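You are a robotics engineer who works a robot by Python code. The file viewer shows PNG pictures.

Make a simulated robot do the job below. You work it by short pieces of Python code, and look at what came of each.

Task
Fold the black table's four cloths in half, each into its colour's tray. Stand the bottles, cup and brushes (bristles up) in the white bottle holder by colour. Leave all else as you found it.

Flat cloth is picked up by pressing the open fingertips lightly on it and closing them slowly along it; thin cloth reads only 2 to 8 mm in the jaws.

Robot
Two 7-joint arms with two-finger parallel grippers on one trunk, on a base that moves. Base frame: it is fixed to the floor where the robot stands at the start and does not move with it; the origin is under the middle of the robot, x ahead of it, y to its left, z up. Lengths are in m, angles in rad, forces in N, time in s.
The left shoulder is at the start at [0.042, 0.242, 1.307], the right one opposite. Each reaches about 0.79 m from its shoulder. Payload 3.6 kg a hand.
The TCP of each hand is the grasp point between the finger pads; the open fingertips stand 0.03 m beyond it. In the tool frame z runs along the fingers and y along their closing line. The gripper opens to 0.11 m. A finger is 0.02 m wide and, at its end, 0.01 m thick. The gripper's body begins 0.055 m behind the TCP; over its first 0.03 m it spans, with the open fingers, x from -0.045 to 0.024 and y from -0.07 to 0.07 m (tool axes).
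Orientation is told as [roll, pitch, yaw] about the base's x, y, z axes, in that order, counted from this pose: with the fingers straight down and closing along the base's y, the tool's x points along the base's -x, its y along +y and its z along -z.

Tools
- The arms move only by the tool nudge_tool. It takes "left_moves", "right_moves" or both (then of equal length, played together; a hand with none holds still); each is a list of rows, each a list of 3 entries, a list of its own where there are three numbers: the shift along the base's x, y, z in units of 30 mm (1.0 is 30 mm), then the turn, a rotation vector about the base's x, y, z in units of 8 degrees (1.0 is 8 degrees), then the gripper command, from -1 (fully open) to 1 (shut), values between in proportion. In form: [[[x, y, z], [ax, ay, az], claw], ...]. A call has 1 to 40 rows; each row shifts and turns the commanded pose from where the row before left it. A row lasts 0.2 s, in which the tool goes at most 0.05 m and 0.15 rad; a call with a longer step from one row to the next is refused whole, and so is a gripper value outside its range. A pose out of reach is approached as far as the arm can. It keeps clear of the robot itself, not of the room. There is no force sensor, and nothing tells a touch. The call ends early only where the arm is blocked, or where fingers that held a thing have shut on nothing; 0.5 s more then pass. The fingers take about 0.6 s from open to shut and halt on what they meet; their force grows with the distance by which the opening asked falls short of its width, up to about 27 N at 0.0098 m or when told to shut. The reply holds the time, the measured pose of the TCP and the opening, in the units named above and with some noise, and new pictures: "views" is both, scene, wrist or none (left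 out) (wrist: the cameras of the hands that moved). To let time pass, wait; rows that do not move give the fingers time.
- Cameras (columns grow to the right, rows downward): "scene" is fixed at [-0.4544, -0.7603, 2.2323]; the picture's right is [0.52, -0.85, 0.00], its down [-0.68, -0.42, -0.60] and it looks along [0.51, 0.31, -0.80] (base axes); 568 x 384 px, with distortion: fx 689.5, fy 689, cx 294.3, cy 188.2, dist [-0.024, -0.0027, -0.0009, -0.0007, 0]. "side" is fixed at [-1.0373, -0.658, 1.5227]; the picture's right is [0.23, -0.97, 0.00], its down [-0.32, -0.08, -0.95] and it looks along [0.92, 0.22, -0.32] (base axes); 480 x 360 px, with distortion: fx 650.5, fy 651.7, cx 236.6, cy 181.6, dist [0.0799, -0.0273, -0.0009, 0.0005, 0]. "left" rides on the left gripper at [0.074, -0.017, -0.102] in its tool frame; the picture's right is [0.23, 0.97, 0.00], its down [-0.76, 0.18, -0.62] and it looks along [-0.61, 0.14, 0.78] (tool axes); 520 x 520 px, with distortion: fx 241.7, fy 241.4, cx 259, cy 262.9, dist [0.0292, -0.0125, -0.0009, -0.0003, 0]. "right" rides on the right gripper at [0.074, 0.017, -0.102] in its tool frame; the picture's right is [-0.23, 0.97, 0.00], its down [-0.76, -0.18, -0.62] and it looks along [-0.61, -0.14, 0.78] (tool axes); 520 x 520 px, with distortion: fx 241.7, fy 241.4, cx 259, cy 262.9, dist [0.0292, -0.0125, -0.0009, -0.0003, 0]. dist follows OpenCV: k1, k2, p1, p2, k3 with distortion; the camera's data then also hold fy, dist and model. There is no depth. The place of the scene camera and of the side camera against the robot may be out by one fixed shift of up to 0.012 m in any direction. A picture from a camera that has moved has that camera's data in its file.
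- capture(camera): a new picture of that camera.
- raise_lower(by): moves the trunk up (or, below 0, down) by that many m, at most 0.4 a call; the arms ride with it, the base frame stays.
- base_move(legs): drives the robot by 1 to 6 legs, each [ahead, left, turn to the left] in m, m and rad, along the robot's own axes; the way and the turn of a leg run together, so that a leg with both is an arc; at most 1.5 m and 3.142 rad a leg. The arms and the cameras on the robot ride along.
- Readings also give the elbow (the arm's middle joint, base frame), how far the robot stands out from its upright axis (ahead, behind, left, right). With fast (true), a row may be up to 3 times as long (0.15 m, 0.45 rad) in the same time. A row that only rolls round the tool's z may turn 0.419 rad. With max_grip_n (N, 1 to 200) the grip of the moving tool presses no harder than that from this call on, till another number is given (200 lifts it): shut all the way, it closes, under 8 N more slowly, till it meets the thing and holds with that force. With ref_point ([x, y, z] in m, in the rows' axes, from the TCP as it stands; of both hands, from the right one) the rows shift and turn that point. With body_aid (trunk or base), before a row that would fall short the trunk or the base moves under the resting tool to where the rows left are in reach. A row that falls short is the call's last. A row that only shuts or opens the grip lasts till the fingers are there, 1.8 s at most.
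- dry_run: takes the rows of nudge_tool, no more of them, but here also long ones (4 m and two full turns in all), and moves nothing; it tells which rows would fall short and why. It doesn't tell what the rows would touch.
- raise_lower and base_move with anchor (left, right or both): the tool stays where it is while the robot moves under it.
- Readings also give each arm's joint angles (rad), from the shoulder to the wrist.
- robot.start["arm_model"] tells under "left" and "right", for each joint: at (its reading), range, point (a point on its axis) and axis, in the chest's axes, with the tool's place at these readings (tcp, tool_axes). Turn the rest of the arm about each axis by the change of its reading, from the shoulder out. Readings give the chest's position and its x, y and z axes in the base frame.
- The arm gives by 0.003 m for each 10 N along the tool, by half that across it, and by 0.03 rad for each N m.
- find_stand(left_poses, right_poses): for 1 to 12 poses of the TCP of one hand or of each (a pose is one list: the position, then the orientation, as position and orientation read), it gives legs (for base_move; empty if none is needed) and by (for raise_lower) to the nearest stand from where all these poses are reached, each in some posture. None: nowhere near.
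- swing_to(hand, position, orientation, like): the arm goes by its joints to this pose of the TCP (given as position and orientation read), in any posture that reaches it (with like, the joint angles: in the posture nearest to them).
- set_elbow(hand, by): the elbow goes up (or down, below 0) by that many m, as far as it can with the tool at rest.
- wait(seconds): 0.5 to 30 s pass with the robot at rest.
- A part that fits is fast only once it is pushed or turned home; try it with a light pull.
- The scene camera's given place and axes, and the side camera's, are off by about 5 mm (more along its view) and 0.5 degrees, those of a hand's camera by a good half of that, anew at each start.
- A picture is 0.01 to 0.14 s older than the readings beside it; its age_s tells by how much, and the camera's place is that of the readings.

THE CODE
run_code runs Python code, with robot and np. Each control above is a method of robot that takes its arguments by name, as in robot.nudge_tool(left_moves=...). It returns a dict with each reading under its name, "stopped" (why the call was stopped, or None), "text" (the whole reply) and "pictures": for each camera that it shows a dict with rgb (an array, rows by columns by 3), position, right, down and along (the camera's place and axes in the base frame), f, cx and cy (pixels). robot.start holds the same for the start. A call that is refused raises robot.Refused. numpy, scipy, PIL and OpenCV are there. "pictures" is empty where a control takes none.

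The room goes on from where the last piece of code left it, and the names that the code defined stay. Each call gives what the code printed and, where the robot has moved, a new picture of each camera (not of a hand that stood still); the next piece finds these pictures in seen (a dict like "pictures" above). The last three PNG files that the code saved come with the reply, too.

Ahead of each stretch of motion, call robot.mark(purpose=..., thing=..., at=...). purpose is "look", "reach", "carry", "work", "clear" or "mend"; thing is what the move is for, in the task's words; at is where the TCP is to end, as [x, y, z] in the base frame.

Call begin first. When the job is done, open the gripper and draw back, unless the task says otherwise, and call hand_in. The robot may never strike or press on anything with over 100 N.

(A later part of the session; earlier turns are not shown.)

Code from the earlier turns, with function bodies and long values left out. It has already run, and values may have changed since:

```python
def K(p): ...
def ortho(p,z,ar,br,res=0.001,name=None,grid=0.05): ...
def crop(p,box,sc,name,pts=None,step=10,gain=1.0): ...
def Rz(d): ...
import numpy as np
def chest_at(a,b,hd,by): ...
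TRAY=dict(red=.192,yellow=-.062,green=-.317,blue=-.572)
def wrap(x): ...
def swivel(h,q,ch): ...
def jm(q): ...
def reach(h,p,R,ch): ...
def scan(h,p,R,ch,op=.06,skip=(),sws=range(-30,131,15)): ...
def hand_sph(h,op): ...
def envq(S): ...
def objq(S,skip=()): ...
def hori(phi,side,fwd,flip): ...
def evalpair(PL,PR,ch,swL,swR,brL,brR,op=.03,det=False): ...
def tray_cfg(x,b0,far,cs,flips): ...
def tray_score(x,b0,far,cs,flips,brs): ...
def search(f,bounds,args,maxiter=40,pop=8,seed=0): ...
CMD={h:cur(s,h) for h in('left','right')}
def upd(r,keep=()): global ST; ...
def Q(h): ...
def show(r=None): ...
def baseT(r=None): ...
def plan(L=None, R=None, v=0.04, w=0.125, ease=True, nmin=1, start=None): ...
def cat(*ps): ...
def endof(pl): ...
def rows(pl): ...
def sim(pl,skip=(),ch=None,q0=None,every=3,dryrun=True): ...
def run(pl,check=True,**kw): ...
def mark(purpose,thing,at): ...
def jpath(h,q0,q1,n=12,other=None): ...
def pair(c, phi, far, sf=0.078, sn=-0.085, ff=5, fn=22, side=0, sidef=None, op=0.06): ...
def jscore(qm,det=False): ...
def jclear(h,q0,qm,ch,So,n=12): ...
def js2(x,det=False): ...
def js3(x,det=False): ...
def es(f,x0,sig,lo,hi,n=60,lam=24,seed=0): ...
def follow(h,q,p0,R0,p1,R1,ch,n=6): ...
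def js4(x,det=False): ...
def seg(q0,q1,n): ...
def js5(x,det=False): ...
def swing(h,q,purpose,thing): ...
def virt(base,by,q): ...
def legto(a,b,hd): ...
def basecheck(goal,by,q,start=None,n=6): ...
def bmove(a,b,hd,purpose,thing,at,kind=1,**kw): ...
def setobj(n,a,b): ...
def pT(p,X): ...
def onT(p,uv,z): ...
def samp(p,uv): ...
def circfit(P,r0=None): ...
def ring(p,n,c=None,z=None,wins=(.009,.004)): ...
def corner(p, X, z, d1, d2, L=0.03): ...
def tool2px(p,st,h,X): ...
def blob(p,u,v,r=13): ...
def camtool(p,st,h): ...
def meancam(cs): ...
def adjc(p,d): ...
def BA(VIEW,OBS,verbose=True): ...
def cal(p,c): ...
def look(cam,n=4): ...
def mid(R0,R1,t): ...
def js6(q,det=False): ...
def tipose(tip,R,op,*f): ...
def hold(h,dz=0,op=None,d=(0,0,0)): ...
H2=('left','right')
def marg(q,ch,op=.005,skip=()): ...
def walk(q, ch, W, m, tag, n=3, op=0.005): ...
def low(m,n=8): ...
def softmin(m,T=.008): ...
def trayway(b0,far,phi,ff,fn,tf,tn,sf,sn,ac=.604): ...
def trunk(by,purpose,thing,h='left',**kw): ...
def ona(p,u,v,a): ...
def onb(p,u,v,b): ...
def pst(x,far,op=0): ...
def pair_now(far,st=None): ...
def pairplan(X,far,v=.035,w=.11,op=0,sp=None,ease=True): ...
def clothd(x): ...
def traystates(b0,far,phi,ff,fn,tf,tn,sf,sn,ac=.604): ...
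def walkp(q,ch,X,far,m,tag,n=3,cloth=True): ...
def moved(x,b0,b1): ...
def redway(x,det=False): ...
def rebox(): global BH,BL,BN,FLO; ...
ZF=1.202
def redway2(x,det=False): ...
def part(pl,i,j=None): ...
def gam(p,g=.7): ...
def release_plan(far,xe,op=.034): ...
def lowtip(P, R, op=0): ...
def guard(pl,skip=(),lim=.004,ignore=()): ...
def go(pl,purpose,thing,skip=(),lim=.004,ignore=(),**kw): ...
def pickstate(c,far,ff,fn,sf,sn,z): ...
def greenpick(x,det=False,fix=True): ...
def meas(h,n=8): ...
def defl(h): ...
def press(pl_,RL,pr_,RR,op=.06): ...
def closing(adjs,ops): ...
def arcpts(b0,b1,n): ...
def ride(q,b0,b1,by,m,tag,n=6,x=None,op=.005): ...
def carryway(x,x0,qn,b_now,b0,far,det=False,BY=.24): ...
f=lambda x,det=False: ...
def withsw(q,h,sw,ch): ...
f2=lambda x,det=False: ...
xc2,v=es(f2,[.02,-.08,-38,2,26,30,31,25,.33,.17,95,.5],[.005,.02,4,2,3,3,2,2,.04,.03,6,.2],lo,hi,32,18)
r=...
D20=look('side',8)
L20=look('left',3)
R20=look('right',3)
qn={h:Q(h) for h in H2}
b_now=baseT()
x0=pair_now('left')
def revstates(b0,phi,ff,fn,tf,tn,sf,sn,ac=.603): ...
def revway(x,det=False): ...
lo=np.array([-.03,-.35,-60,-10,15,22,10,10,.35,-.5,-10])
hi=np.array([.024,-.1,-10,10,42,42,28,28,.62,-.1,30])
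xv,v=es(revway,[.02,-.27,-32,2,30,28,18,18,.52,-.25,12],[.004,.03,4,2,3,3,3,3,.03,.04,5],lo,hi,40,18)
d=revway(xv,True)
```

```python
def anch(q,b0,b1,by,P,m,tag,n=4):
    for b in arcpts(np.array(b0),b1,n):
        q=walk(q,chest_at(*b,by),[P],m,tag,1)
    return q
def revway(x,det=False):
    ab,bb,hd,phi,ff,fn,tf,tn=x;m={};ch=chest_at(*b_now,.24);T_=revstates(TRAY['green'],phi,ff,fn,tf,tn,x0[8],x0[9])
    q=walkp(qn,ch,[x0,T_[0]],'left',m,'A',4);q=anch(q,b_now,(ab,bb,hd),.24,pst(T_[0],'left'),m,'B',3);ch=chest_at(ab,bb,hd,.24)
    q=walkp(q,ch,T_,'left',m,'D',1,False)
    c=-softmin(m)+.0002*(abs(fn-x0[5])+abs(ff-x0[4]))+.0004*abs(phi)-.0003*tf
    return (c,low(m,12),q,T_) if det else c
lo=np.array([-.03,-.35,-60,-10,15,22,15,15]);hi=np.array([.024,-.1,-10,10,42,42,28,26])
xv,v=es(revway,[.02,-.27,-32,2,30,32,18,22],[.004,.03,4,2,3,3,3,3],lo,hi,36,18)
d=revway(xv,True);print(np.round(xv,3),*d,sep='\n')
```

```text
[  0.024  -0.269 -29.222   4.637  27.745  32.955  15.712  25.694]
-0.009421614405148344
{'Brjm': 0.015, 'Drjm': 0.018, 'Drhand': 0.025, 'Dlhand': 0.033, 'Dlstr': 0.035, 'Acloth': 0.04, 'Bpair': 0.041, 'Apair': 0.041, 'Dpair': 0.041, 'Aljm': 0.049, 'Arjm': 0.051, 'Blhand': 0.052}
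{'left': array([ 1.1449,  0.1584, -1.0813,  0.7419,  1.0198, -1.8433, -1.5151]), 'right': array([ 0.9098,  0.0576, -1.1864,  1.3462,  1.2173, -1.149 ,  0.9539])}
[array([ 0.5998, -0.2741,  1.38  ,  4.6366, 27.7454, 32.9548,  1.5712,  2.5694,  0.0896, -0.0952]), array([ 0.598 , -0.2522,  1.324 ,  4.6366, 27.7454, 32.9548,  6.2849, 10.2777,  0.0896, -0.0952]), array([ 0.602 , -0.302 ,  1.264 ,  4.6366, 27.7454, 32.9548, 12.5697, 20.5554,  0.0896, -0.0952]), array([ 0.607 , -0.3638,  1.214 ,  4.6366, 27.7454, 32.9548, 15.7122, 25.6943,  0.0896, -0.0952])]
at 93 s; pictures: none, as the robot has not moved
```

```python
T_=d[3];pl,Y=pairplan([x0,T_[0]],'left');r=go(pl,'carry','green cloth',lim=.012)
if r and not r['stopped']:
    r=bmove(.022,-.262,-29.5,'carry','green cloth',CMD['left'][0],anchor='both');print(r['text'][:60]);print(pair_now('left'))
    x0=pair_now('left');pl,Y=pairplan([x0]+T_[1:],'left',sp=[.7,.55,.5]);guard(pl);print(np.round(Y[:,:3],3).tolist())
    D21=look('side',6);crop(D21,(150,0,260,100),10,'a.png',gain=1.6)
```

```text
N 10 [('l:jm', (0.0216, 0)), ('r:jm', (0.031, 0)), ('l:back', (0.0402, 9)), ('l:ik', (0.0489, 2)), ('r:ik', (0.0493, 5)), ('pair', (0.0516, 9))] {'left': [1.35, 0.2, -0.97, 1.0, 1.32, -2.11, -1.34], 'right': [1.06, -0.06, -0.91, 1.6, 1.33, -2.1, 1.33]}
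t 95.4 stopped None base [  0.021  -0.148 -26.85 ] chest z 1.550 pitch 0.2
  left [ 0.6748 -0.2676  1.4075] dcmd [-0.5  1.1  1. ] 0.008 op 0.002 q [ 1.36  0.22 -1.01  1.01  1.36 -2.1  -1.32] sw 58 back 55 0.041
  right [ 0.4894 -0.2835  1.4057] dcmd [0.8 0.8 0.6] 0.003 op 0.0023 q [ 1.06 -0.06 -0.91  1.6   1.32 -2.1   1.33] sw 41 tfgreen 12 0.145
t 98.6 stopped None base [  0.022  -0.264 -29.371] chest z 1.550 pitch 0.2
  left [ 0.6735 -0.2712  1.4068] dcmd [0. 0. 0.] 0.000 op 0.002 q [ 1.2   0.64 -0.89  1.5   1.56 -2.29 -1.2 ] sw 60 back 55 0.042
  right [ 0.488  -0.2856  1.4049] dcmd [0. 0. 0.] 0.000 op 0.0023 q [ 1.11 -0.36 -1.05  1.39  1.21 -2.04  1.43] sw 42 tfgreen 12 0.144
time: 98.6
left_position: [0.7182, -0.1065, 1.4068]
left_ori
[ 0.5985 -0.2762  1.38    4.2858 27.7933 32.8466  1.3871  2.5865  0.0891 -0.0947]
N 14 [('r:jm', (0.004, 0)), ('r:tfgreen', (0.0128, 13)), ('r:tfblue', (0.0134, 13)), ('r:tlblue', (0.0134, 13)), ('r:trgreen', (0.0199, 13)), ('l:trgreen', (0.021, 13))] {'left': [1.17, 0.15, -1.14, 0.7, 1.05, -1.81, -1.51], 'right': [0.79, -0.0, -0.99, 1.34, 1.15, -1.28, 0.86]}
[[0.598, -0.271, 1.372], [0.598, -0.262, 1.356], [0.598, -0.254, 1.334], [0.598, -0.253, 1.317], [0.599, -0.26, 1.302], [0.6, -0.273, 1.289], [0.601, -0.287, 1.277], [0.602, -0.301, 1.265], [0.603, -0.313, 1.254], [0.604, -0.325, 1.243], [0.605, -0.338, 1.233], [0.606, -0.35, 1.223], [0.607, -0.359, 1.217], [0.607, -0.364, 1.214]]
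at 101 s; pictures: scene, right, left, side, a.png
```

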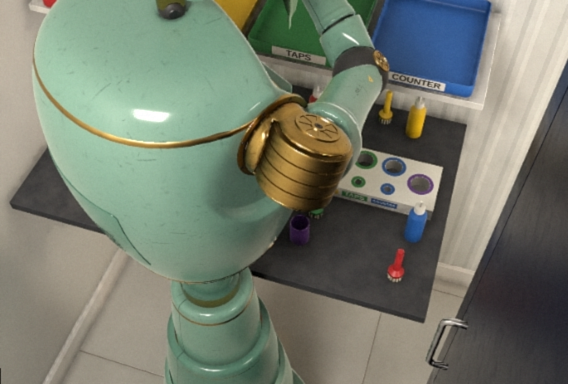

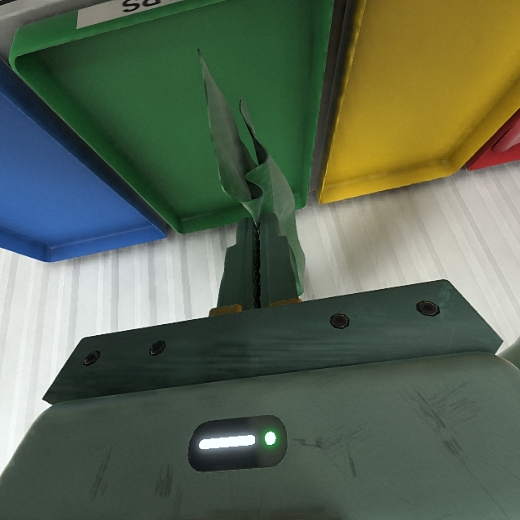

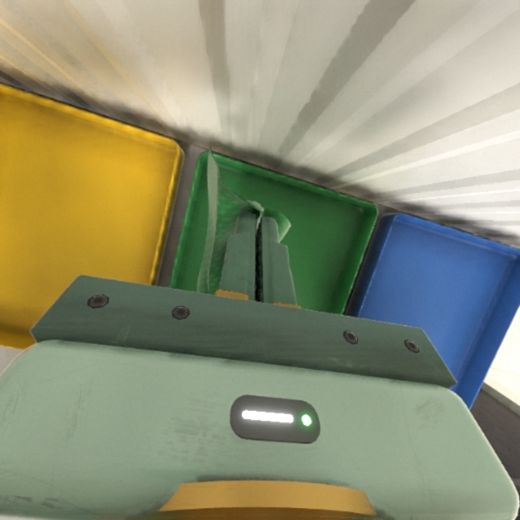

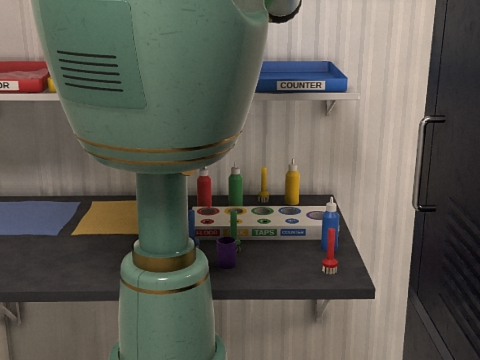

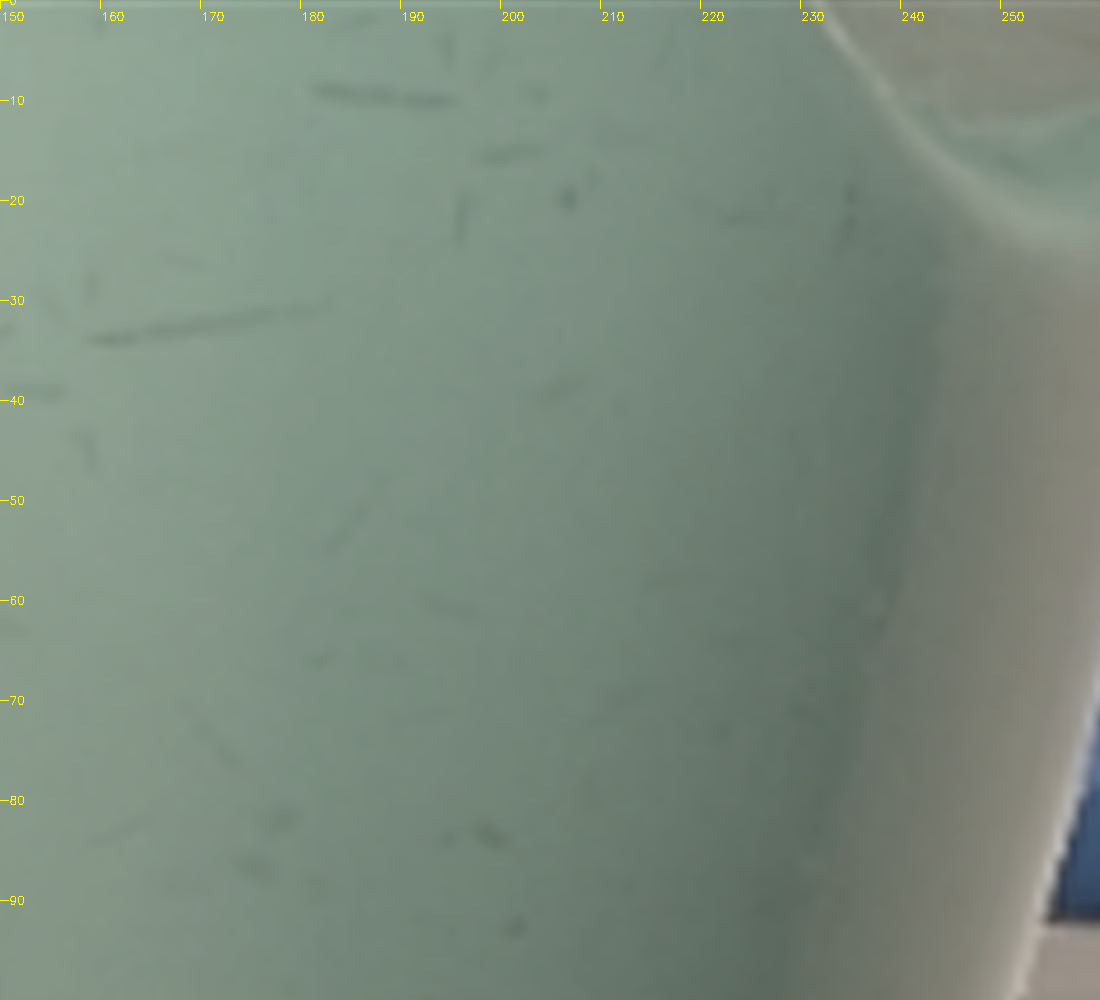

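```python
T2=[t.copy() for t in T_[1:]]
for t in T2:t[0]+=.010;t[4]=31
T2[0][1]=-.260;T2[0][6:8]=9,16;T2[1][6:8]=15,22;T2[2][6:8]=19,26;T2[2][1]=-.361
pl,Y=pairplan([x0]+T2,'left',sp=[.7,.55,.5]);sim(pl,every=2,dryrun=False)
r=go(pl,'carry','green cloth',lim=.004)
L22=look('left',4);ortho(gam(L22),1.205,(0.45,0.77),(-0.45,-0.18),res=.0004,name='a.png',grid=.025);
```

```text
0 |l e0.000 jm0.59 rc0.48 sw 60 back/55 0.042 Rb#t/24 0.416 ch0.21 |r e0.000 jm0.04 rc0.50 sw 42 tfgreen/12 0.138 Rb#t/12 0.434 ch0.06 pair 0.051
 2 |l e0.000 jm0.63 rc0.48 sw 62 back/55 0.041 Rb#t/24 0.387 ch0.21 |r e0.000 jm0.08 rc0.50 sw 44 tfgreen/12 0.109 Rb#t/12 0.403 ch0.06 pair 0.046
 4 |l e0.000 jm0.68 rc0.49 sw 63 back/55 0.038 Rb#t/24 0.355 ch0.20 |r e0.000 jm0.12 rc0.50 sw 46 tfgreen/12 0.080 Rb#t/12 0.371 ch0.05 pair 0.044
 6 |l e0.000 jm0.74 rc0.52 sw 63 back/55 0.036 Rb#t/24 0.323 ch0.19 |r e0.000 jm0.20 rc0.50 sw 47 tfgreen/12 0.057 Rb#t/12 0.340 ch0.06 pair 0.044
 8 |l e0.000 jm0.79 rc0.54 sw 64 back/55 0.033 Rb#t/24 0.296 ch0.17 |r e0.000 jm0.26 rc0.51 sw 48 tfgreen/16 0.043 Rb#t/12 0.315 ch0.07 pair 0.044
10 |l e0.000 jm0.67 rc0.56 sw 66 back/55 0.031 Rb#t/24 0.275 ch0.16 |r e0.000 jm0.31 rc0.51 sw 49 tfgreen/16 0.030 Rb#t/12 0.295 ch0.08 pair 0.045
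12 |l e0.000 jm0.54 rc0.59 sw 67 trgreen/49 0.017 Gb#t/24 0.260 ch0.14 |r e0.000 jm0.35 rc0.52 sw 49 tlblue/38 0.017 Rb#t/12 0.283 ch0.08 pair 0.043
13 |l e0.000 jm0.51 rc0.59 sw 68 trgreen/49 0.013 Gb#t/24 0.257 ch0.14 |r e0.000 jm0.36 rc0.52 sw 49 tlblue/38 0.013 Rb#t/12 0.281 ch0.08 pair 0.043
N 14 {'left': array([ 1.19,  0.1 , -1.19,  0.61,  0.99, -1.76, -1.55]), 'right': array([ 0.79, -0.04, -0.97,  1.28,  1.15, -1.28,  0.82])}
N 14 [('r:jm', (0.0044, 0)), ('r:tfblue', (0.0129, 13)), ('r:tlblue', (0.0129, 13)), ('l:trgreen', (0.0133, 13)), ('r:tfgreen', (0.018, 13)), ('r:trgreen', (0.018, 13))] {'left': [1.19, 0.1, -1.19, 0.61, 0.99, -1.76, -1.55], 'right': [0.79, -0.04, -0.97, 1.28, 1.15, -1.28, 0.82]}
t 104.1 stopped None base [  0.022  -0.264 -29.371] chest z 1.550 pitch 0.2
  left [ 0.6905 -0.3627  1.239 ] dcmd [-1.1  0.6  0.7] 0.007 op 0.002 q [ 1.18  0.12 -1.18  0.64  0.99 -1.77 -1.54] sw 68 trgreen 49 0.015
  right [ 0.5066 -0.3806  1.2369] dcmd [-0.2  0.4  0.3] 0.002 op 0.0023 q [ 0.84 -0.02 -1.04  1.28  1.18 -1.22  0.85] sw 54 tlblue 38 0.014
at 104 s; pictures: scene, right, left, side, a.png
```

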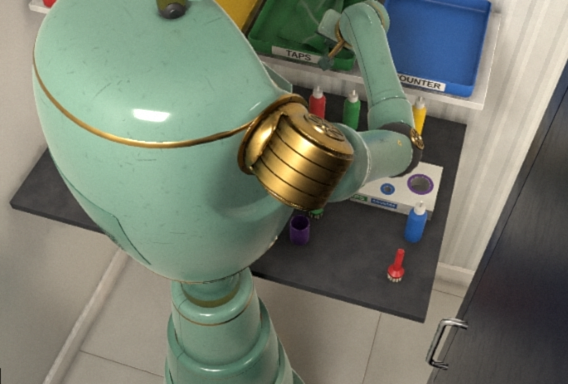

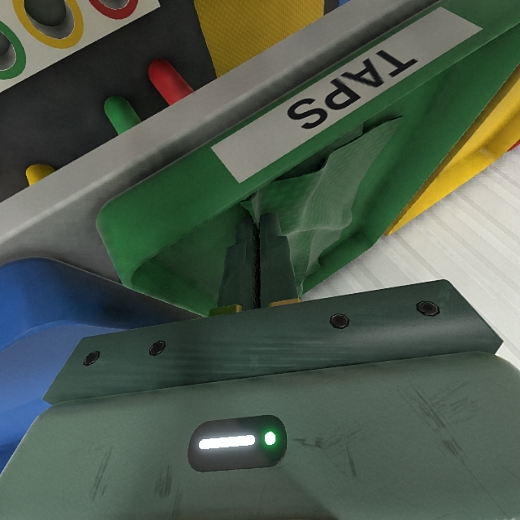

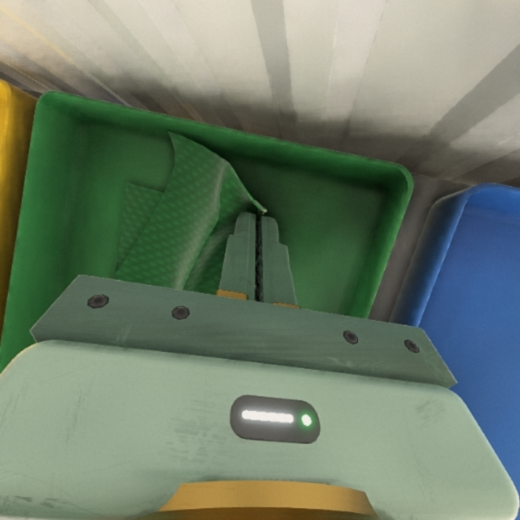

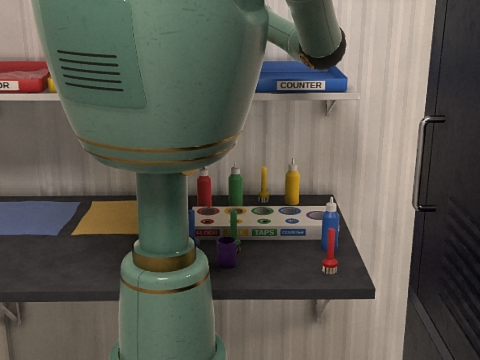

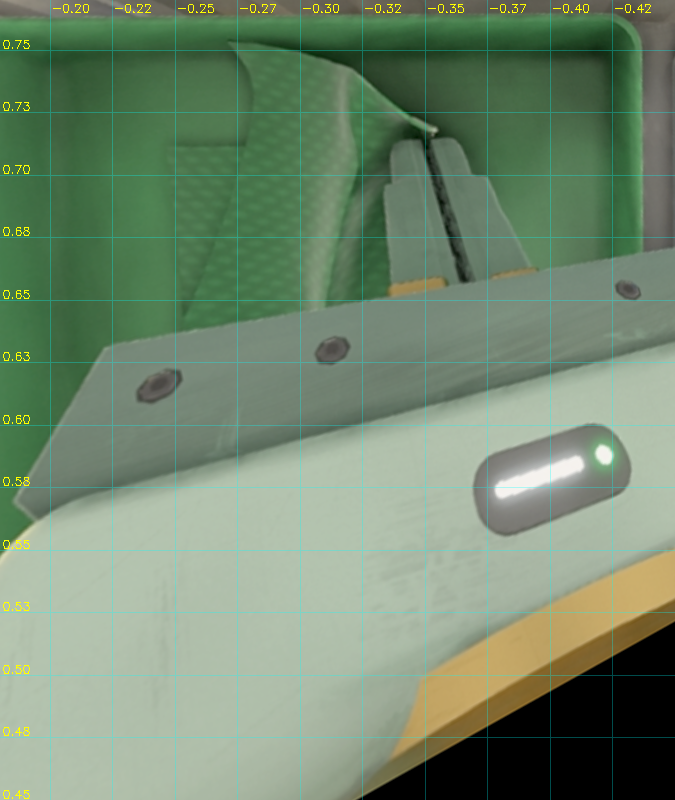

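```python
def release_plan(far,xe,sg,op=.03,sh=.014):
    x0=pair_now(far)
    x1=x0.copy();x1[2]+=.005;x1[:3]+=Rz(x0[3])@[0,-sg*.001,0]
    x2=x1.copy();x2[:3]+=Rz(x0[3])@[-.004,-sg*sh,.022]
    x3=x2.copy();x3[:3]+=Rz(x0[3])@[-.012,-sg*.004,.04]
    A={h:[p] for h,p in zip(H2,pst((x0+x1)/2,far,op/2))};B={h:[p] for h,p in zip(H2,pst(x1,far,op))}
    C,_=pairplan([x1,x2,x3]+list(xe),far,op=op,sp=[.4,.8]+[1]*len(xe));return cat(A,B,C)
xe=pair_now('left');xe[:4]=.48,-.37,1.335,8;xe[4:8]=22,30,8,12
pl=release_plan('left',[xe],1);r=go(pl,'clear','green cloth')
L23=look('left',4);R23=look('right',4)
ortho(gam(L23),1.205,(0.45,0.77),(-0.45,-0.18),res=.0004,name='a.png',grid=.025);ortho(gam(R23),1.205,(0.45,0.77),(-0.45,-0.18),res=.0004,name='b.png',grid=.025);
```

```text
N 12 [('l:jm', (0.0063, 10)), ('r:trgreen', (0.0078, 3)), ('r:tlblue', (0.0153, 0)), ('r:tfblue', (0.0154, 0)), ('l:trgreen', (0.0158, 0)), ('r:tfgreen', (0.0204, 0))] {'left': [1.2, 0.38, -1.06, 1.54, 2.0, -2.78, -0.45], 'right': [1.04, 0.23, -1.15, 2.04, 1.49, -1.89, 1.54]}
t 106.9 stopped None base [  0.022  -0.264 -29.371] chest z 1.550 pitch 0.2
  left [ 0.557  -0.3624  1.3623] dcmd [-1.2  0.5 -0.2] 0.006 op 0.03 q [ 1.29  0.42 -1.21  1.55  1.95 -2.58 -0.54] sw 70 trgreen 24 0.104
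  right [ 0.3708 -0.3904  1.3607] dcmd [-0.8  0.3  0.3] 0.004 op 0.03 q [ 1.05  0.24 -1.16  2.04  1.49 -1.88  1.55] sw 61 cab 4 0.111
at 107 s; pictures: scene, right, left, side, a.png, b.png
```

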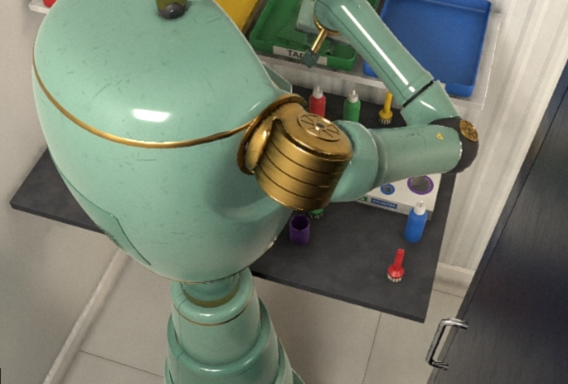

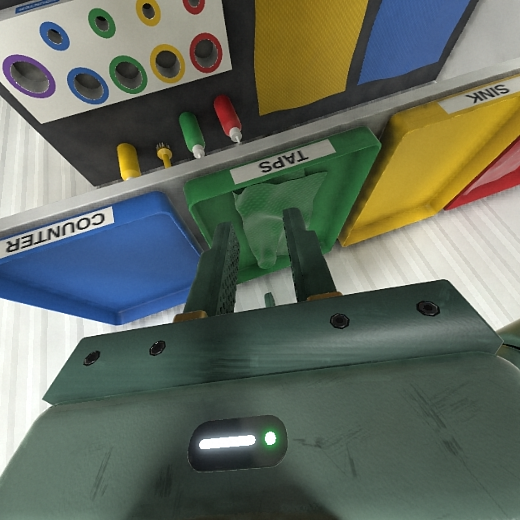

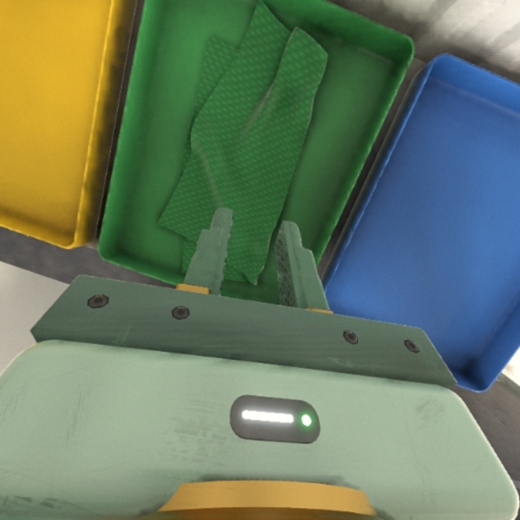

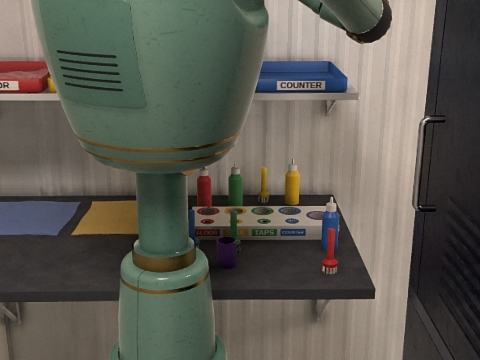

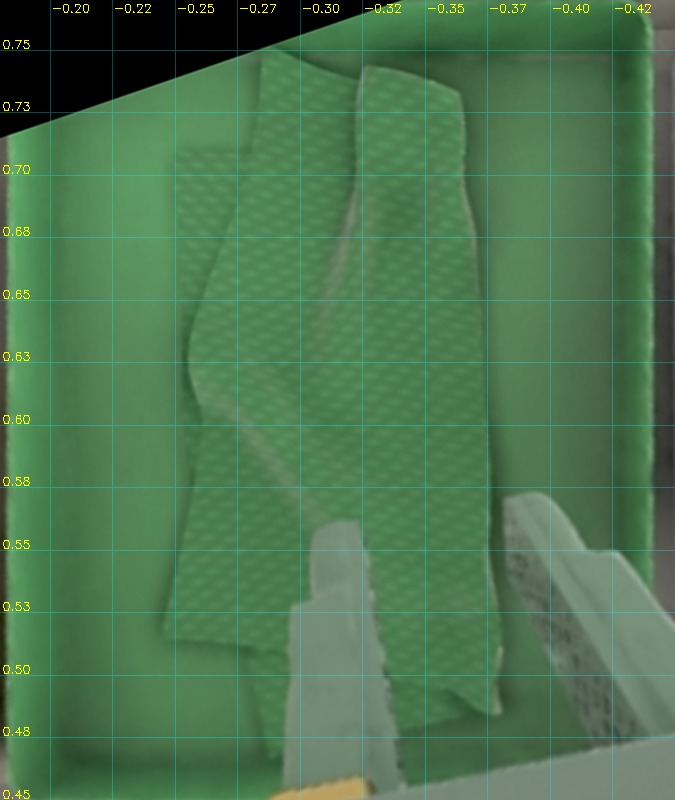

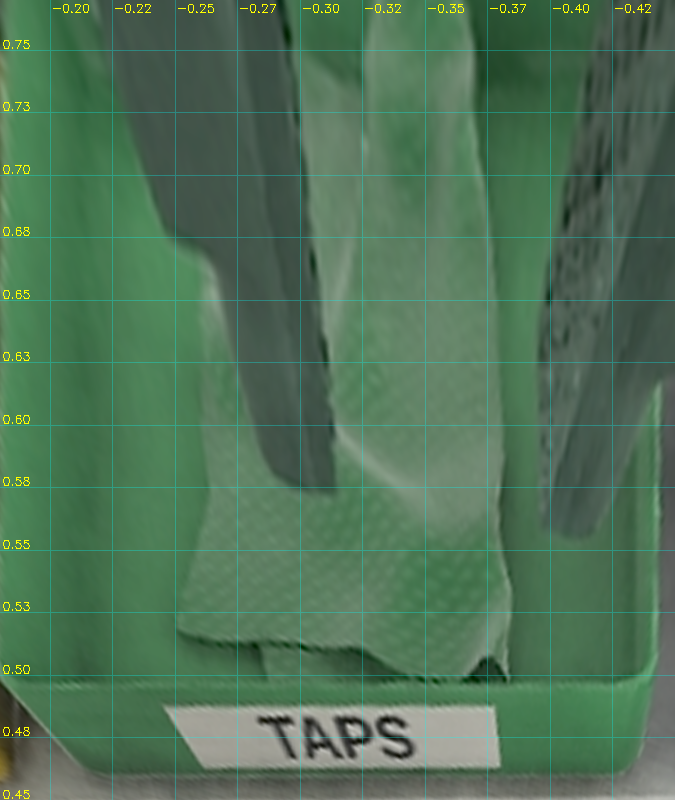

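```python
R=hori(-25,0,44,1);A=lowtip((.7215,-.299,1.1995),R);B=lowtip((.700,-.262,1.1995),R);pr,Rr=CMD['left']
pl=plan(L=[(A+[-.02,.005,.065],mid(Rr,R,.85),0),(A+[0,0,.018],R,0),(A,R,0,.25)],v=.035)
guard(cat(pl,{'left':[(B,R,0)]}))
r=go(pl,'work','green cloth',lim=.004)
L24=look('left',4);ortho(gam(L24),1.205,(0.6,0.77),(-0.45,-0.18),res=.0003,name='a.png',grid=.025);
```

```text
N 11 [('l:tlgreen', (0.0069, 10)), ('l:tryellow', (0.0077, 10)), ('l:tbgreen', (0.008, 7)), ('l:back', (0.022, 7)), ('l:jm', (0.0306, 0)), ('l:shelf', (0.0388, 9))] {'left': [0.68, 0.79, -0.84, 1.55, 0.79, -1.13, -2.06]}
N 10 [('l:tbgreen', (0.008, 7)), ('l:tlgreen', (0.0123, 9)), ('l:back', (0.022, 7)), ('l:jm', (0.0306, 0)), ('l:tryellow', (0.036, 9)), ('l:shelf', (0.0388, 9))] {'left': [0.78, 0.66, -0.86, 1.38, 0.78, -1.12, -2.12]}
t 109.1 stopped None base [  0.022  -0.264 -29.371] chest z 1.551 pitch 0.1
  left [ 0.7083 -0.2921  1.2333] dcmd [-0.5  0.9  5.7] 0.009 op 0.0 q [ 0.85  0.71 -1.    1.39  0.81 -1.08 -2.04] sw 66 tbgreen 12 0.009
  right [ 0.3697 -0.3898  1.3612] dcmd [-1.9  0.9  0.8] 0.004 op 0.03 q [ 1.05  0.23 -1.16  2.04  1.49 -1.88  1.55] sw 61 cab 4 0.111
at 109 s; pictures: scene, left, side, a.png
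```

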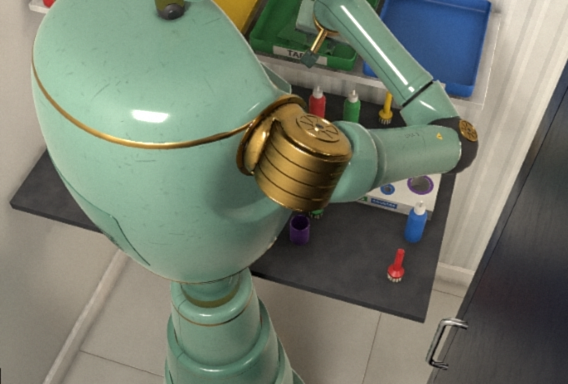

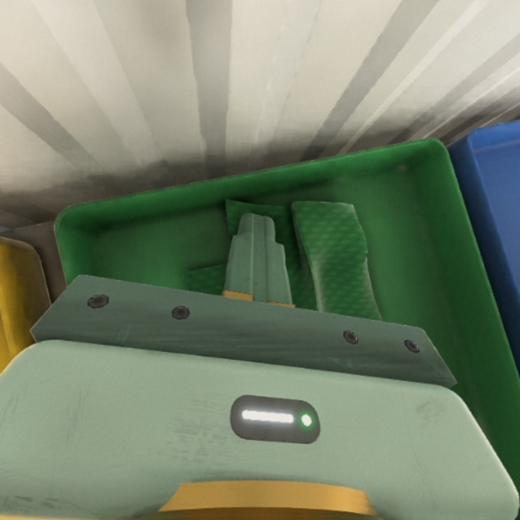

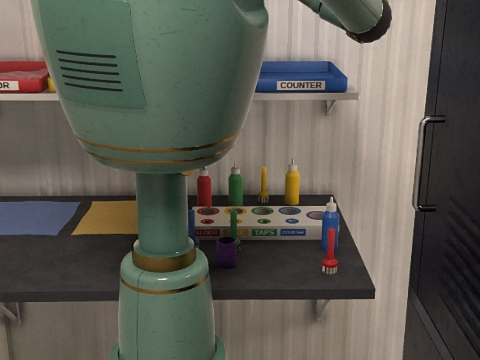

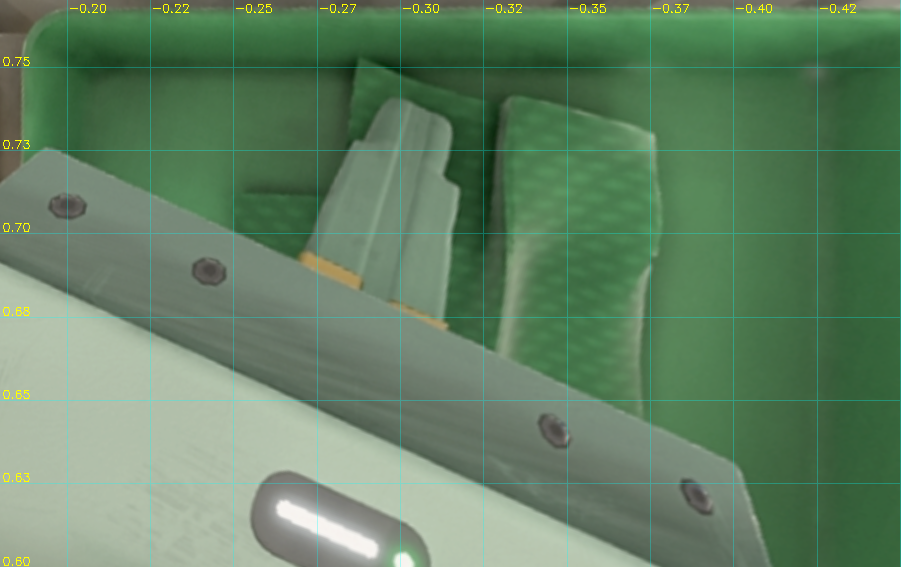

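```python
Pz=[(.7215,-.298,1.2025),(.721,-.292,1.2025),(.720,-.283,1.2025),(.718,-.274,1.203),(.713,-.267,1.2035),(.706,-.263,1.204),(.700,-.261,1.204),(.697,-.260,1.204)]
r=go({'left':[(lowtip(p,R),R,0) for p in Pz]},'work','green cloth')
L25=look('left',4);ortho(gam(L25),1.205,(0.6,0.77),(-0.45,-0.18),res=.0003,name='a.png',grid=.025);
```

```text
N 8 [('l:tbgreen', (0.008, 0)), ('l:tlgreen', (0.0081, 2)), ('l:tryellow', (0.0111, 7)), ('l:back', (0.022, 0)), ('l:shelf', (0.0418, 0)), ('l:ik', (0.0492, 7))] {'left': [0.77, 0.85, -0.99, 1.57, 0.81, -1.1, -1.98]}
t 111.0 stopped None base [  0.022  -0.264 -29.371] chest z 1.550 pitch 0.1
  left [ 0.6842 -0.2535  1.2334] dcmd [-0.   0.5  1.3] 0.004 op 0.0 q [ 0.77  0.86 -0.99  1.58  0.81 -1.1  -1.97] sw 68 tlgreen 41 0.011
  right [ 0.371  -0.3901  1.3609] dcmd [-0.6  0.6  0.5] 0.004 op 0.03 q [ 1.05  0.23 -1.16  2.04  1.49 -1.88  1.55] sw 61 cab 4 0.112
at 111 s; pictures: scene, left, side, a.png
```

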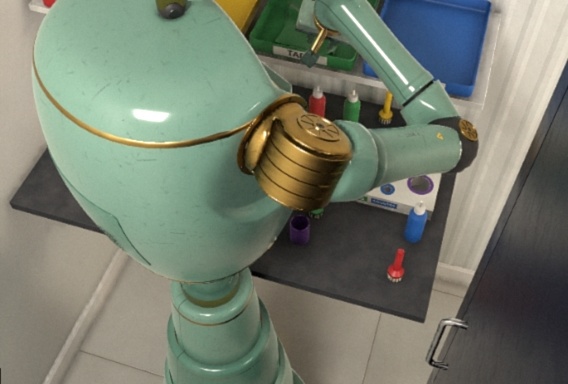

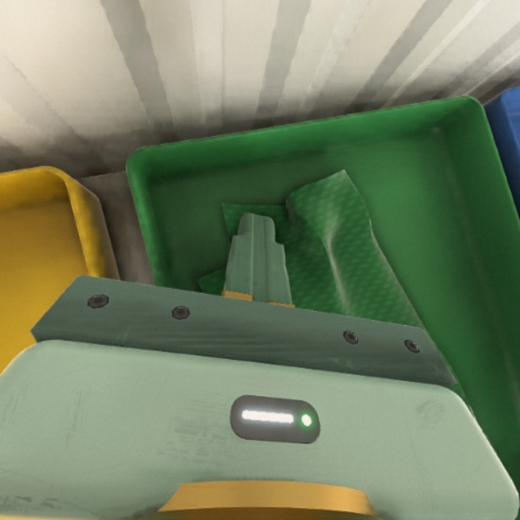

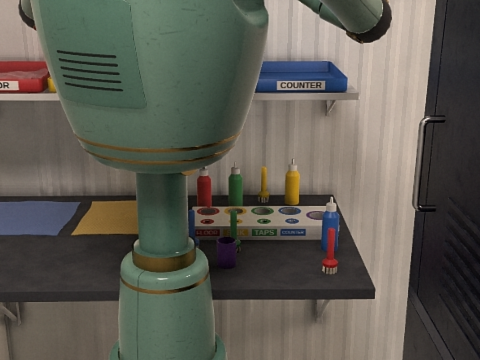

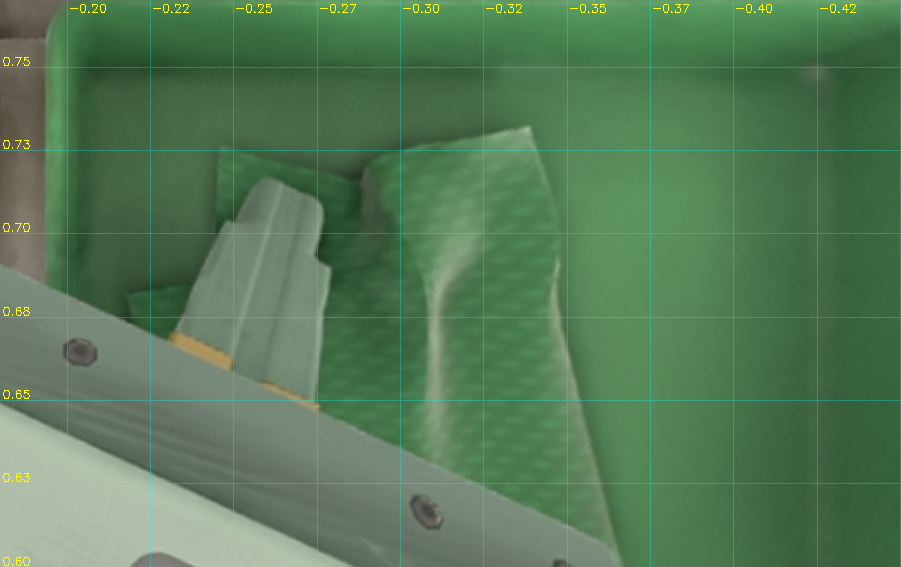

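```python
pr,Rr=CMD['left'];Rv=hori(-10,-5,28,1)
pl=plan(L=[(pr+[-.003,0,.03],Rr,0,.7),tipose((.59,-.30,1.325),Rv,.04)],v=.035)
r=go(pl,'clear','green cloth')
L26=look('left',5);R26=look('right',4)
ortho(gam(L26),1.206,(0.45,0.77),(-0.45,-0.18),res=.0003,name='a.png',grid=.025);crop(gam(R26),(180,120,390,290),5,'b.png',step=0)
```

```text
N 7 [('l:tlgreen', (0.02, 0)), ('l:tryellow', (0.0205, 0)), ('l:tbgreen', (0.0329, 0)), ('l:back', (0.0469, 0)), ('l:ik', (0.0492, 5)), ('l:shelf', (0.0532, 0))] {'left': [1.03, 0.78, -0.98, 1.93, 1.5, -2.02, -1.21]}
t 112.8 stopped None base [  0.022  -0.264 -29.371] chest z 1.550 pitch 0.2
  left [ 0.5756 -0.2945  1.3517] dcmd [-1.   0.8  0.3] 0.008 op 0.0398 q [ 1.05  0.8  -1.    1.94  1.49 -2.   -1.2 ] sw 68 tlgreen 11 0.108
  right [ 0.3712 -0.3901  1.3609] dcmd [-0.4  0.6  0.5] 0.004 op 0.03 q [ 1.05  0.23 -1.16  2.04  1.49 -1.88  1.55] sw 61 cab 4 0.112
at 113 s; pictures: scene, left, side, a.png, b.png
```

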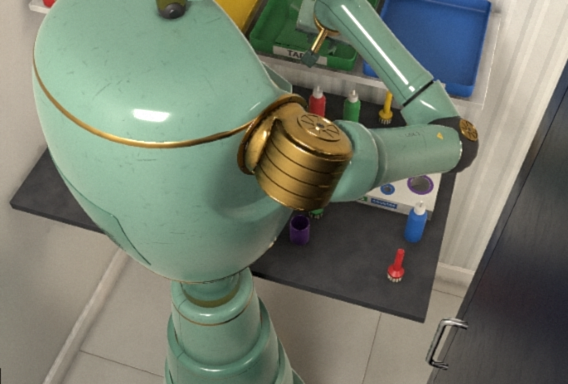

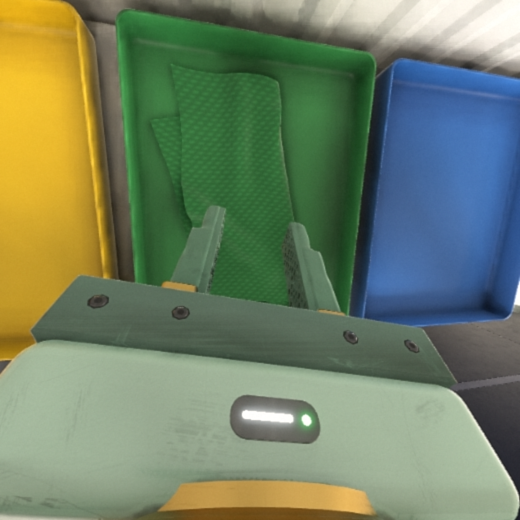

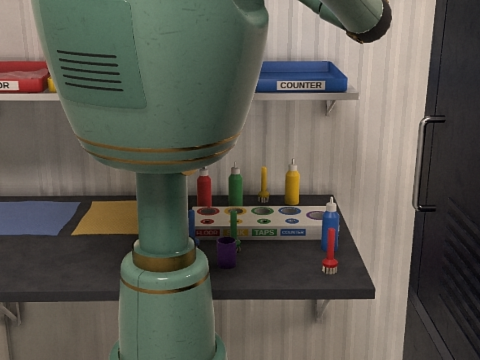

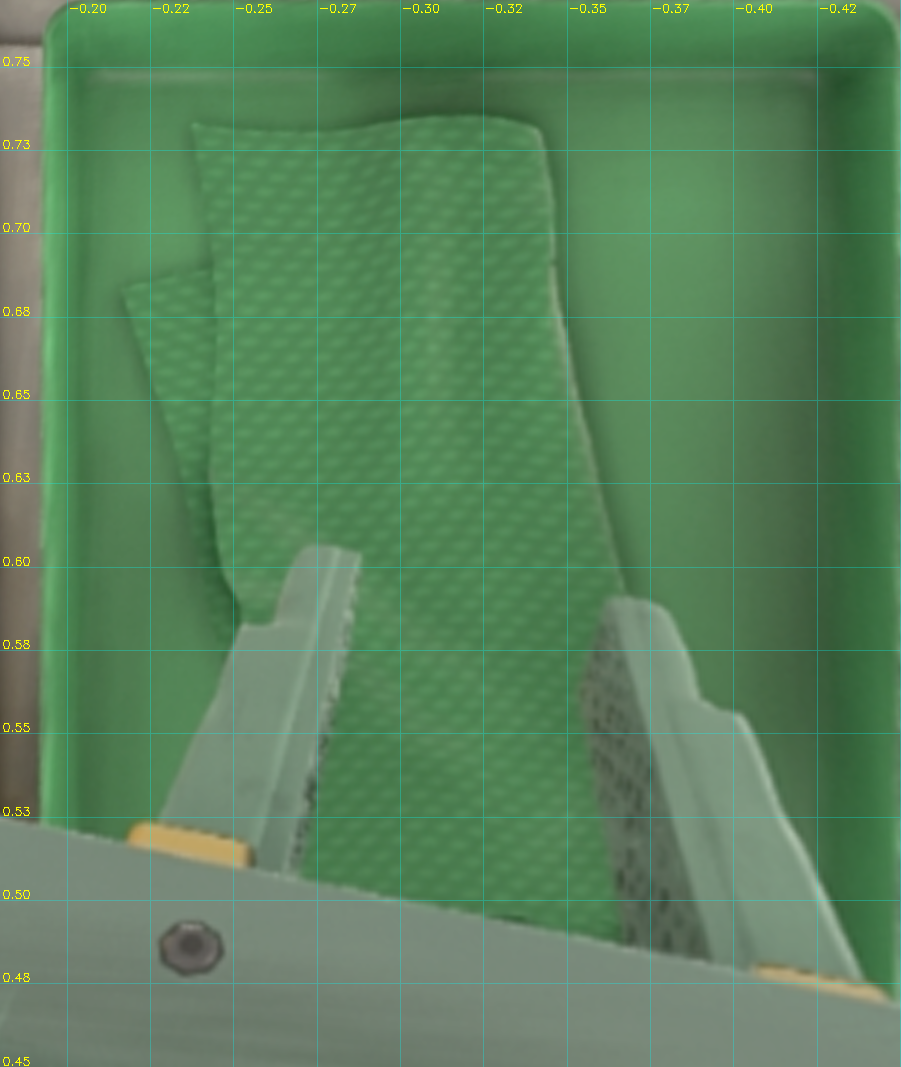

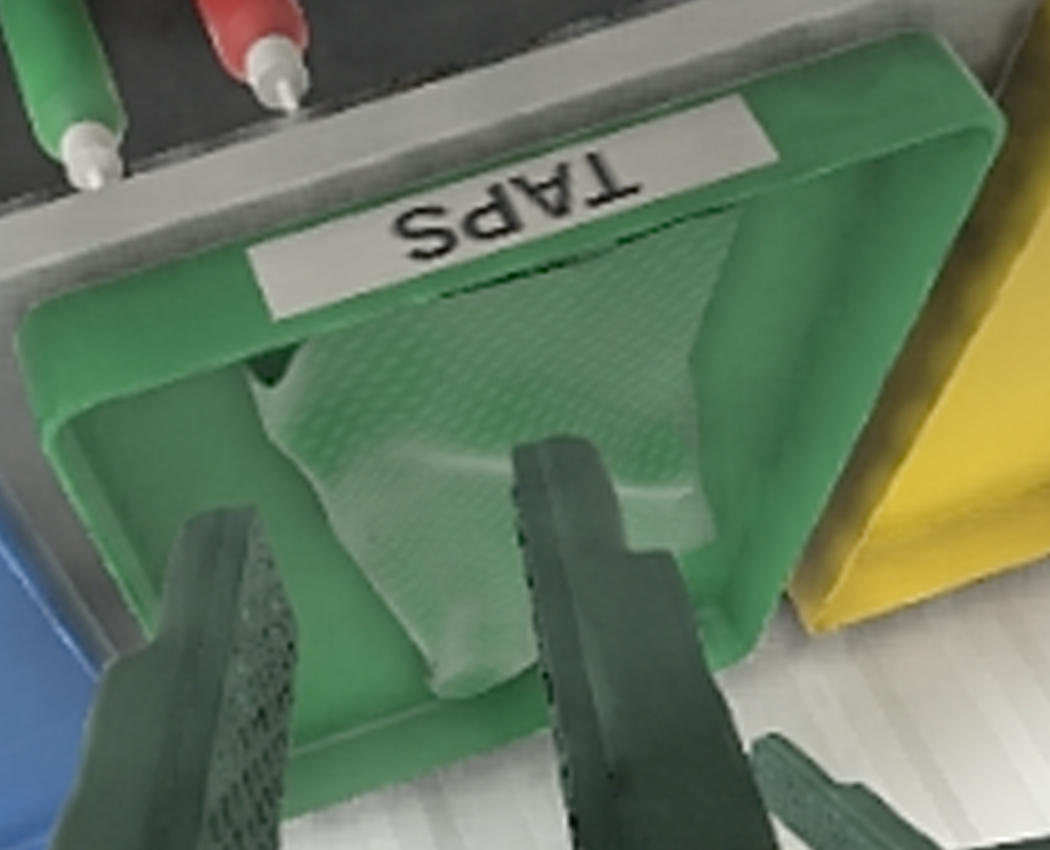

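```python
print(onT(R26,[(329,161),(317.5,191),(304,168.5)],1.205))
RL_=hori(0,0,39,1);RR_=hori(8,20,32,0)
A=lowtip((.668,-.2275,1.2015),RL_);B=lowtip((.712,-.2265,1.2015),RL_);C=lowtip((.518,-.256,1.2000),RR_)
pl=plan(L=[(A+[-.012,-.005,.06],RL_,0),(A+[0,0,.018],RL_,0),(A,RL_,0,.25)],R=[(C+[-.012,-.01,.07],RR_,0),(C+[0,0,.018],RR_,0),(C,RR_,0,.25)],v=.035)
guard(pl);guard(cat(pl,{'left':[(B,RL_,0)],'right':[(C+[-.006,0,0],RR_,0)]}));print(robot.dry_run(**rows(pl))['text'])
```

```text
[[ 0.4999 -0.2513  1.205 ]
 [ 0.5547 -0.2582  1.205 ]
 [ 0.4989 -0.2859  1.205 ]]
N 11 [('pair', (0.0028, 6)), ('l:tlgreen', (0.0095, 10)), ('r:jm', (0.0118, 10)), ('r:tfgreen', (0.0138, 10)), ('l:tryellow', (0.015, 10)), ('r:tlgreen', (0.0429, 7))] {'left': [0.82, 0.83, -1.07, 1.67, 0.9, -1.59, -1.34], 'right': [0.9, -0.28, -1.21, 1.06, 1.04, -1.19, 0.96]}
N 12 [('pair', (0.0028, 6)), ('l:tlgreen', (0.0085, 11)), ('r:jm', (0.0118, 10)), ('r:tfgreen', (0.0124, 11)), ('l:tryellow', (0.0147, 11)), ('l:tbgreen', (0.0184, 11))] {'left': [0.89, 0.78, -1.07, 1.47, 0.89, -1.46, -1.49], 'right': [0.88, -0.27, -1.22, 1.11, 1.03, -1.21, 0.99]}
every row is in reach
at 113 s; pictures: scene, side
```

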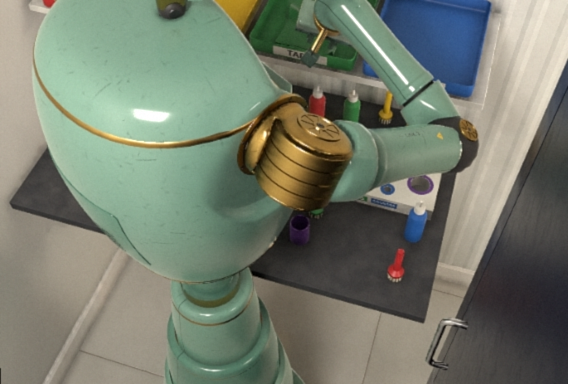

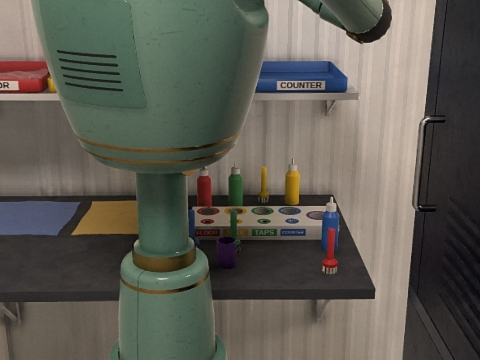

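```python
RL_=hori(0,-3,33,1);RR_=hori(8,28,33,0)
A=lowtip((.668,-.2285,1.2018),RL_);C=lowtip((.517,-.261,1.2025),RR_)
pl=plan(L=[(A+[-.008,-.005,.06],RL_,0),(A+[0,0,.018],RL_,0),(A,RL_,0,.25)],R=[(C+[-.02,-.02,.07],RR_,0),(C+[0,0,.018],RR_,0),(C,RR_,0,.25)],v=.035)
guard(cat(pl,{'left':[(A+[.044,0,0],RL_,0)],'right':[(C,RR_,0)]}))
r=go(pl,'work','green cloth')
L27=look('left',3);R27=look('right',3)
ortho(gam(L27),1.206,(0.6,0.77),(-0.4,-0.18),res=.0003,name='a.png',grid=.025);crop(gam(R27),(100,100,420,310),4,'b.png',step=0)
```

```text
N 11 [('r:tfgreen', (0.005, 9)), ('l:tlgreen', (0.0088, 8)), ('r:jm', (0.0167, 10)), ('l:tbgreen', (0.017, 10)), ('l:tryellow', (0.02, 10)), ('l:back', (0.0234, 10))] {'left': [0.89, 0.77, -1.0, 1.41, 1.03, -1.46, -1.59], 'right': [0.84, -0.23, -1.12, 1.1, 1.1, -1.13, 0.86]}
N 10 [('r:tfgreen', (0.005, 9)), ('l:tlgreen', (0.0088, 8)), ('r:jm', (0.0167, 9)), ('l:tryellow', (0.02, 9)), ('r:shelf', (0.0371, 9)), ('pair', (0.0395, 6))] {'left': [0.83, 0.83, -1.01, 1.62, 1.03, -1.56, -1.43], 'right': [0.84, -0.23, -1.12, 1.1, 1.1, -1.13, 0.86]}
t 114.9 stopped None base [  0.022  -0.264 -29.371] chest z 1.551 pitch 0.1
  left [ 0.6585 -0.2265  1.2353] dcmd [-1.   0.4  3.3] 0.008 op 0.0 q [ 0.83  0.84 -1.01  1.63  1.03 -1.55 -1.42] sw 69 tlgreen 15 0.009
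  right [ 0.51   -0.2756  1.2322] dcmd [-0.6  0.7  3. ] 0.004 op 0.0 q [ 0.85 -0.23 -1.14  1.11  1.11 -1.12  0.88] sw 58 tfgreen 38 0.007
at 115 s; pictures: scene, right, left, side, a.png, b.png
```

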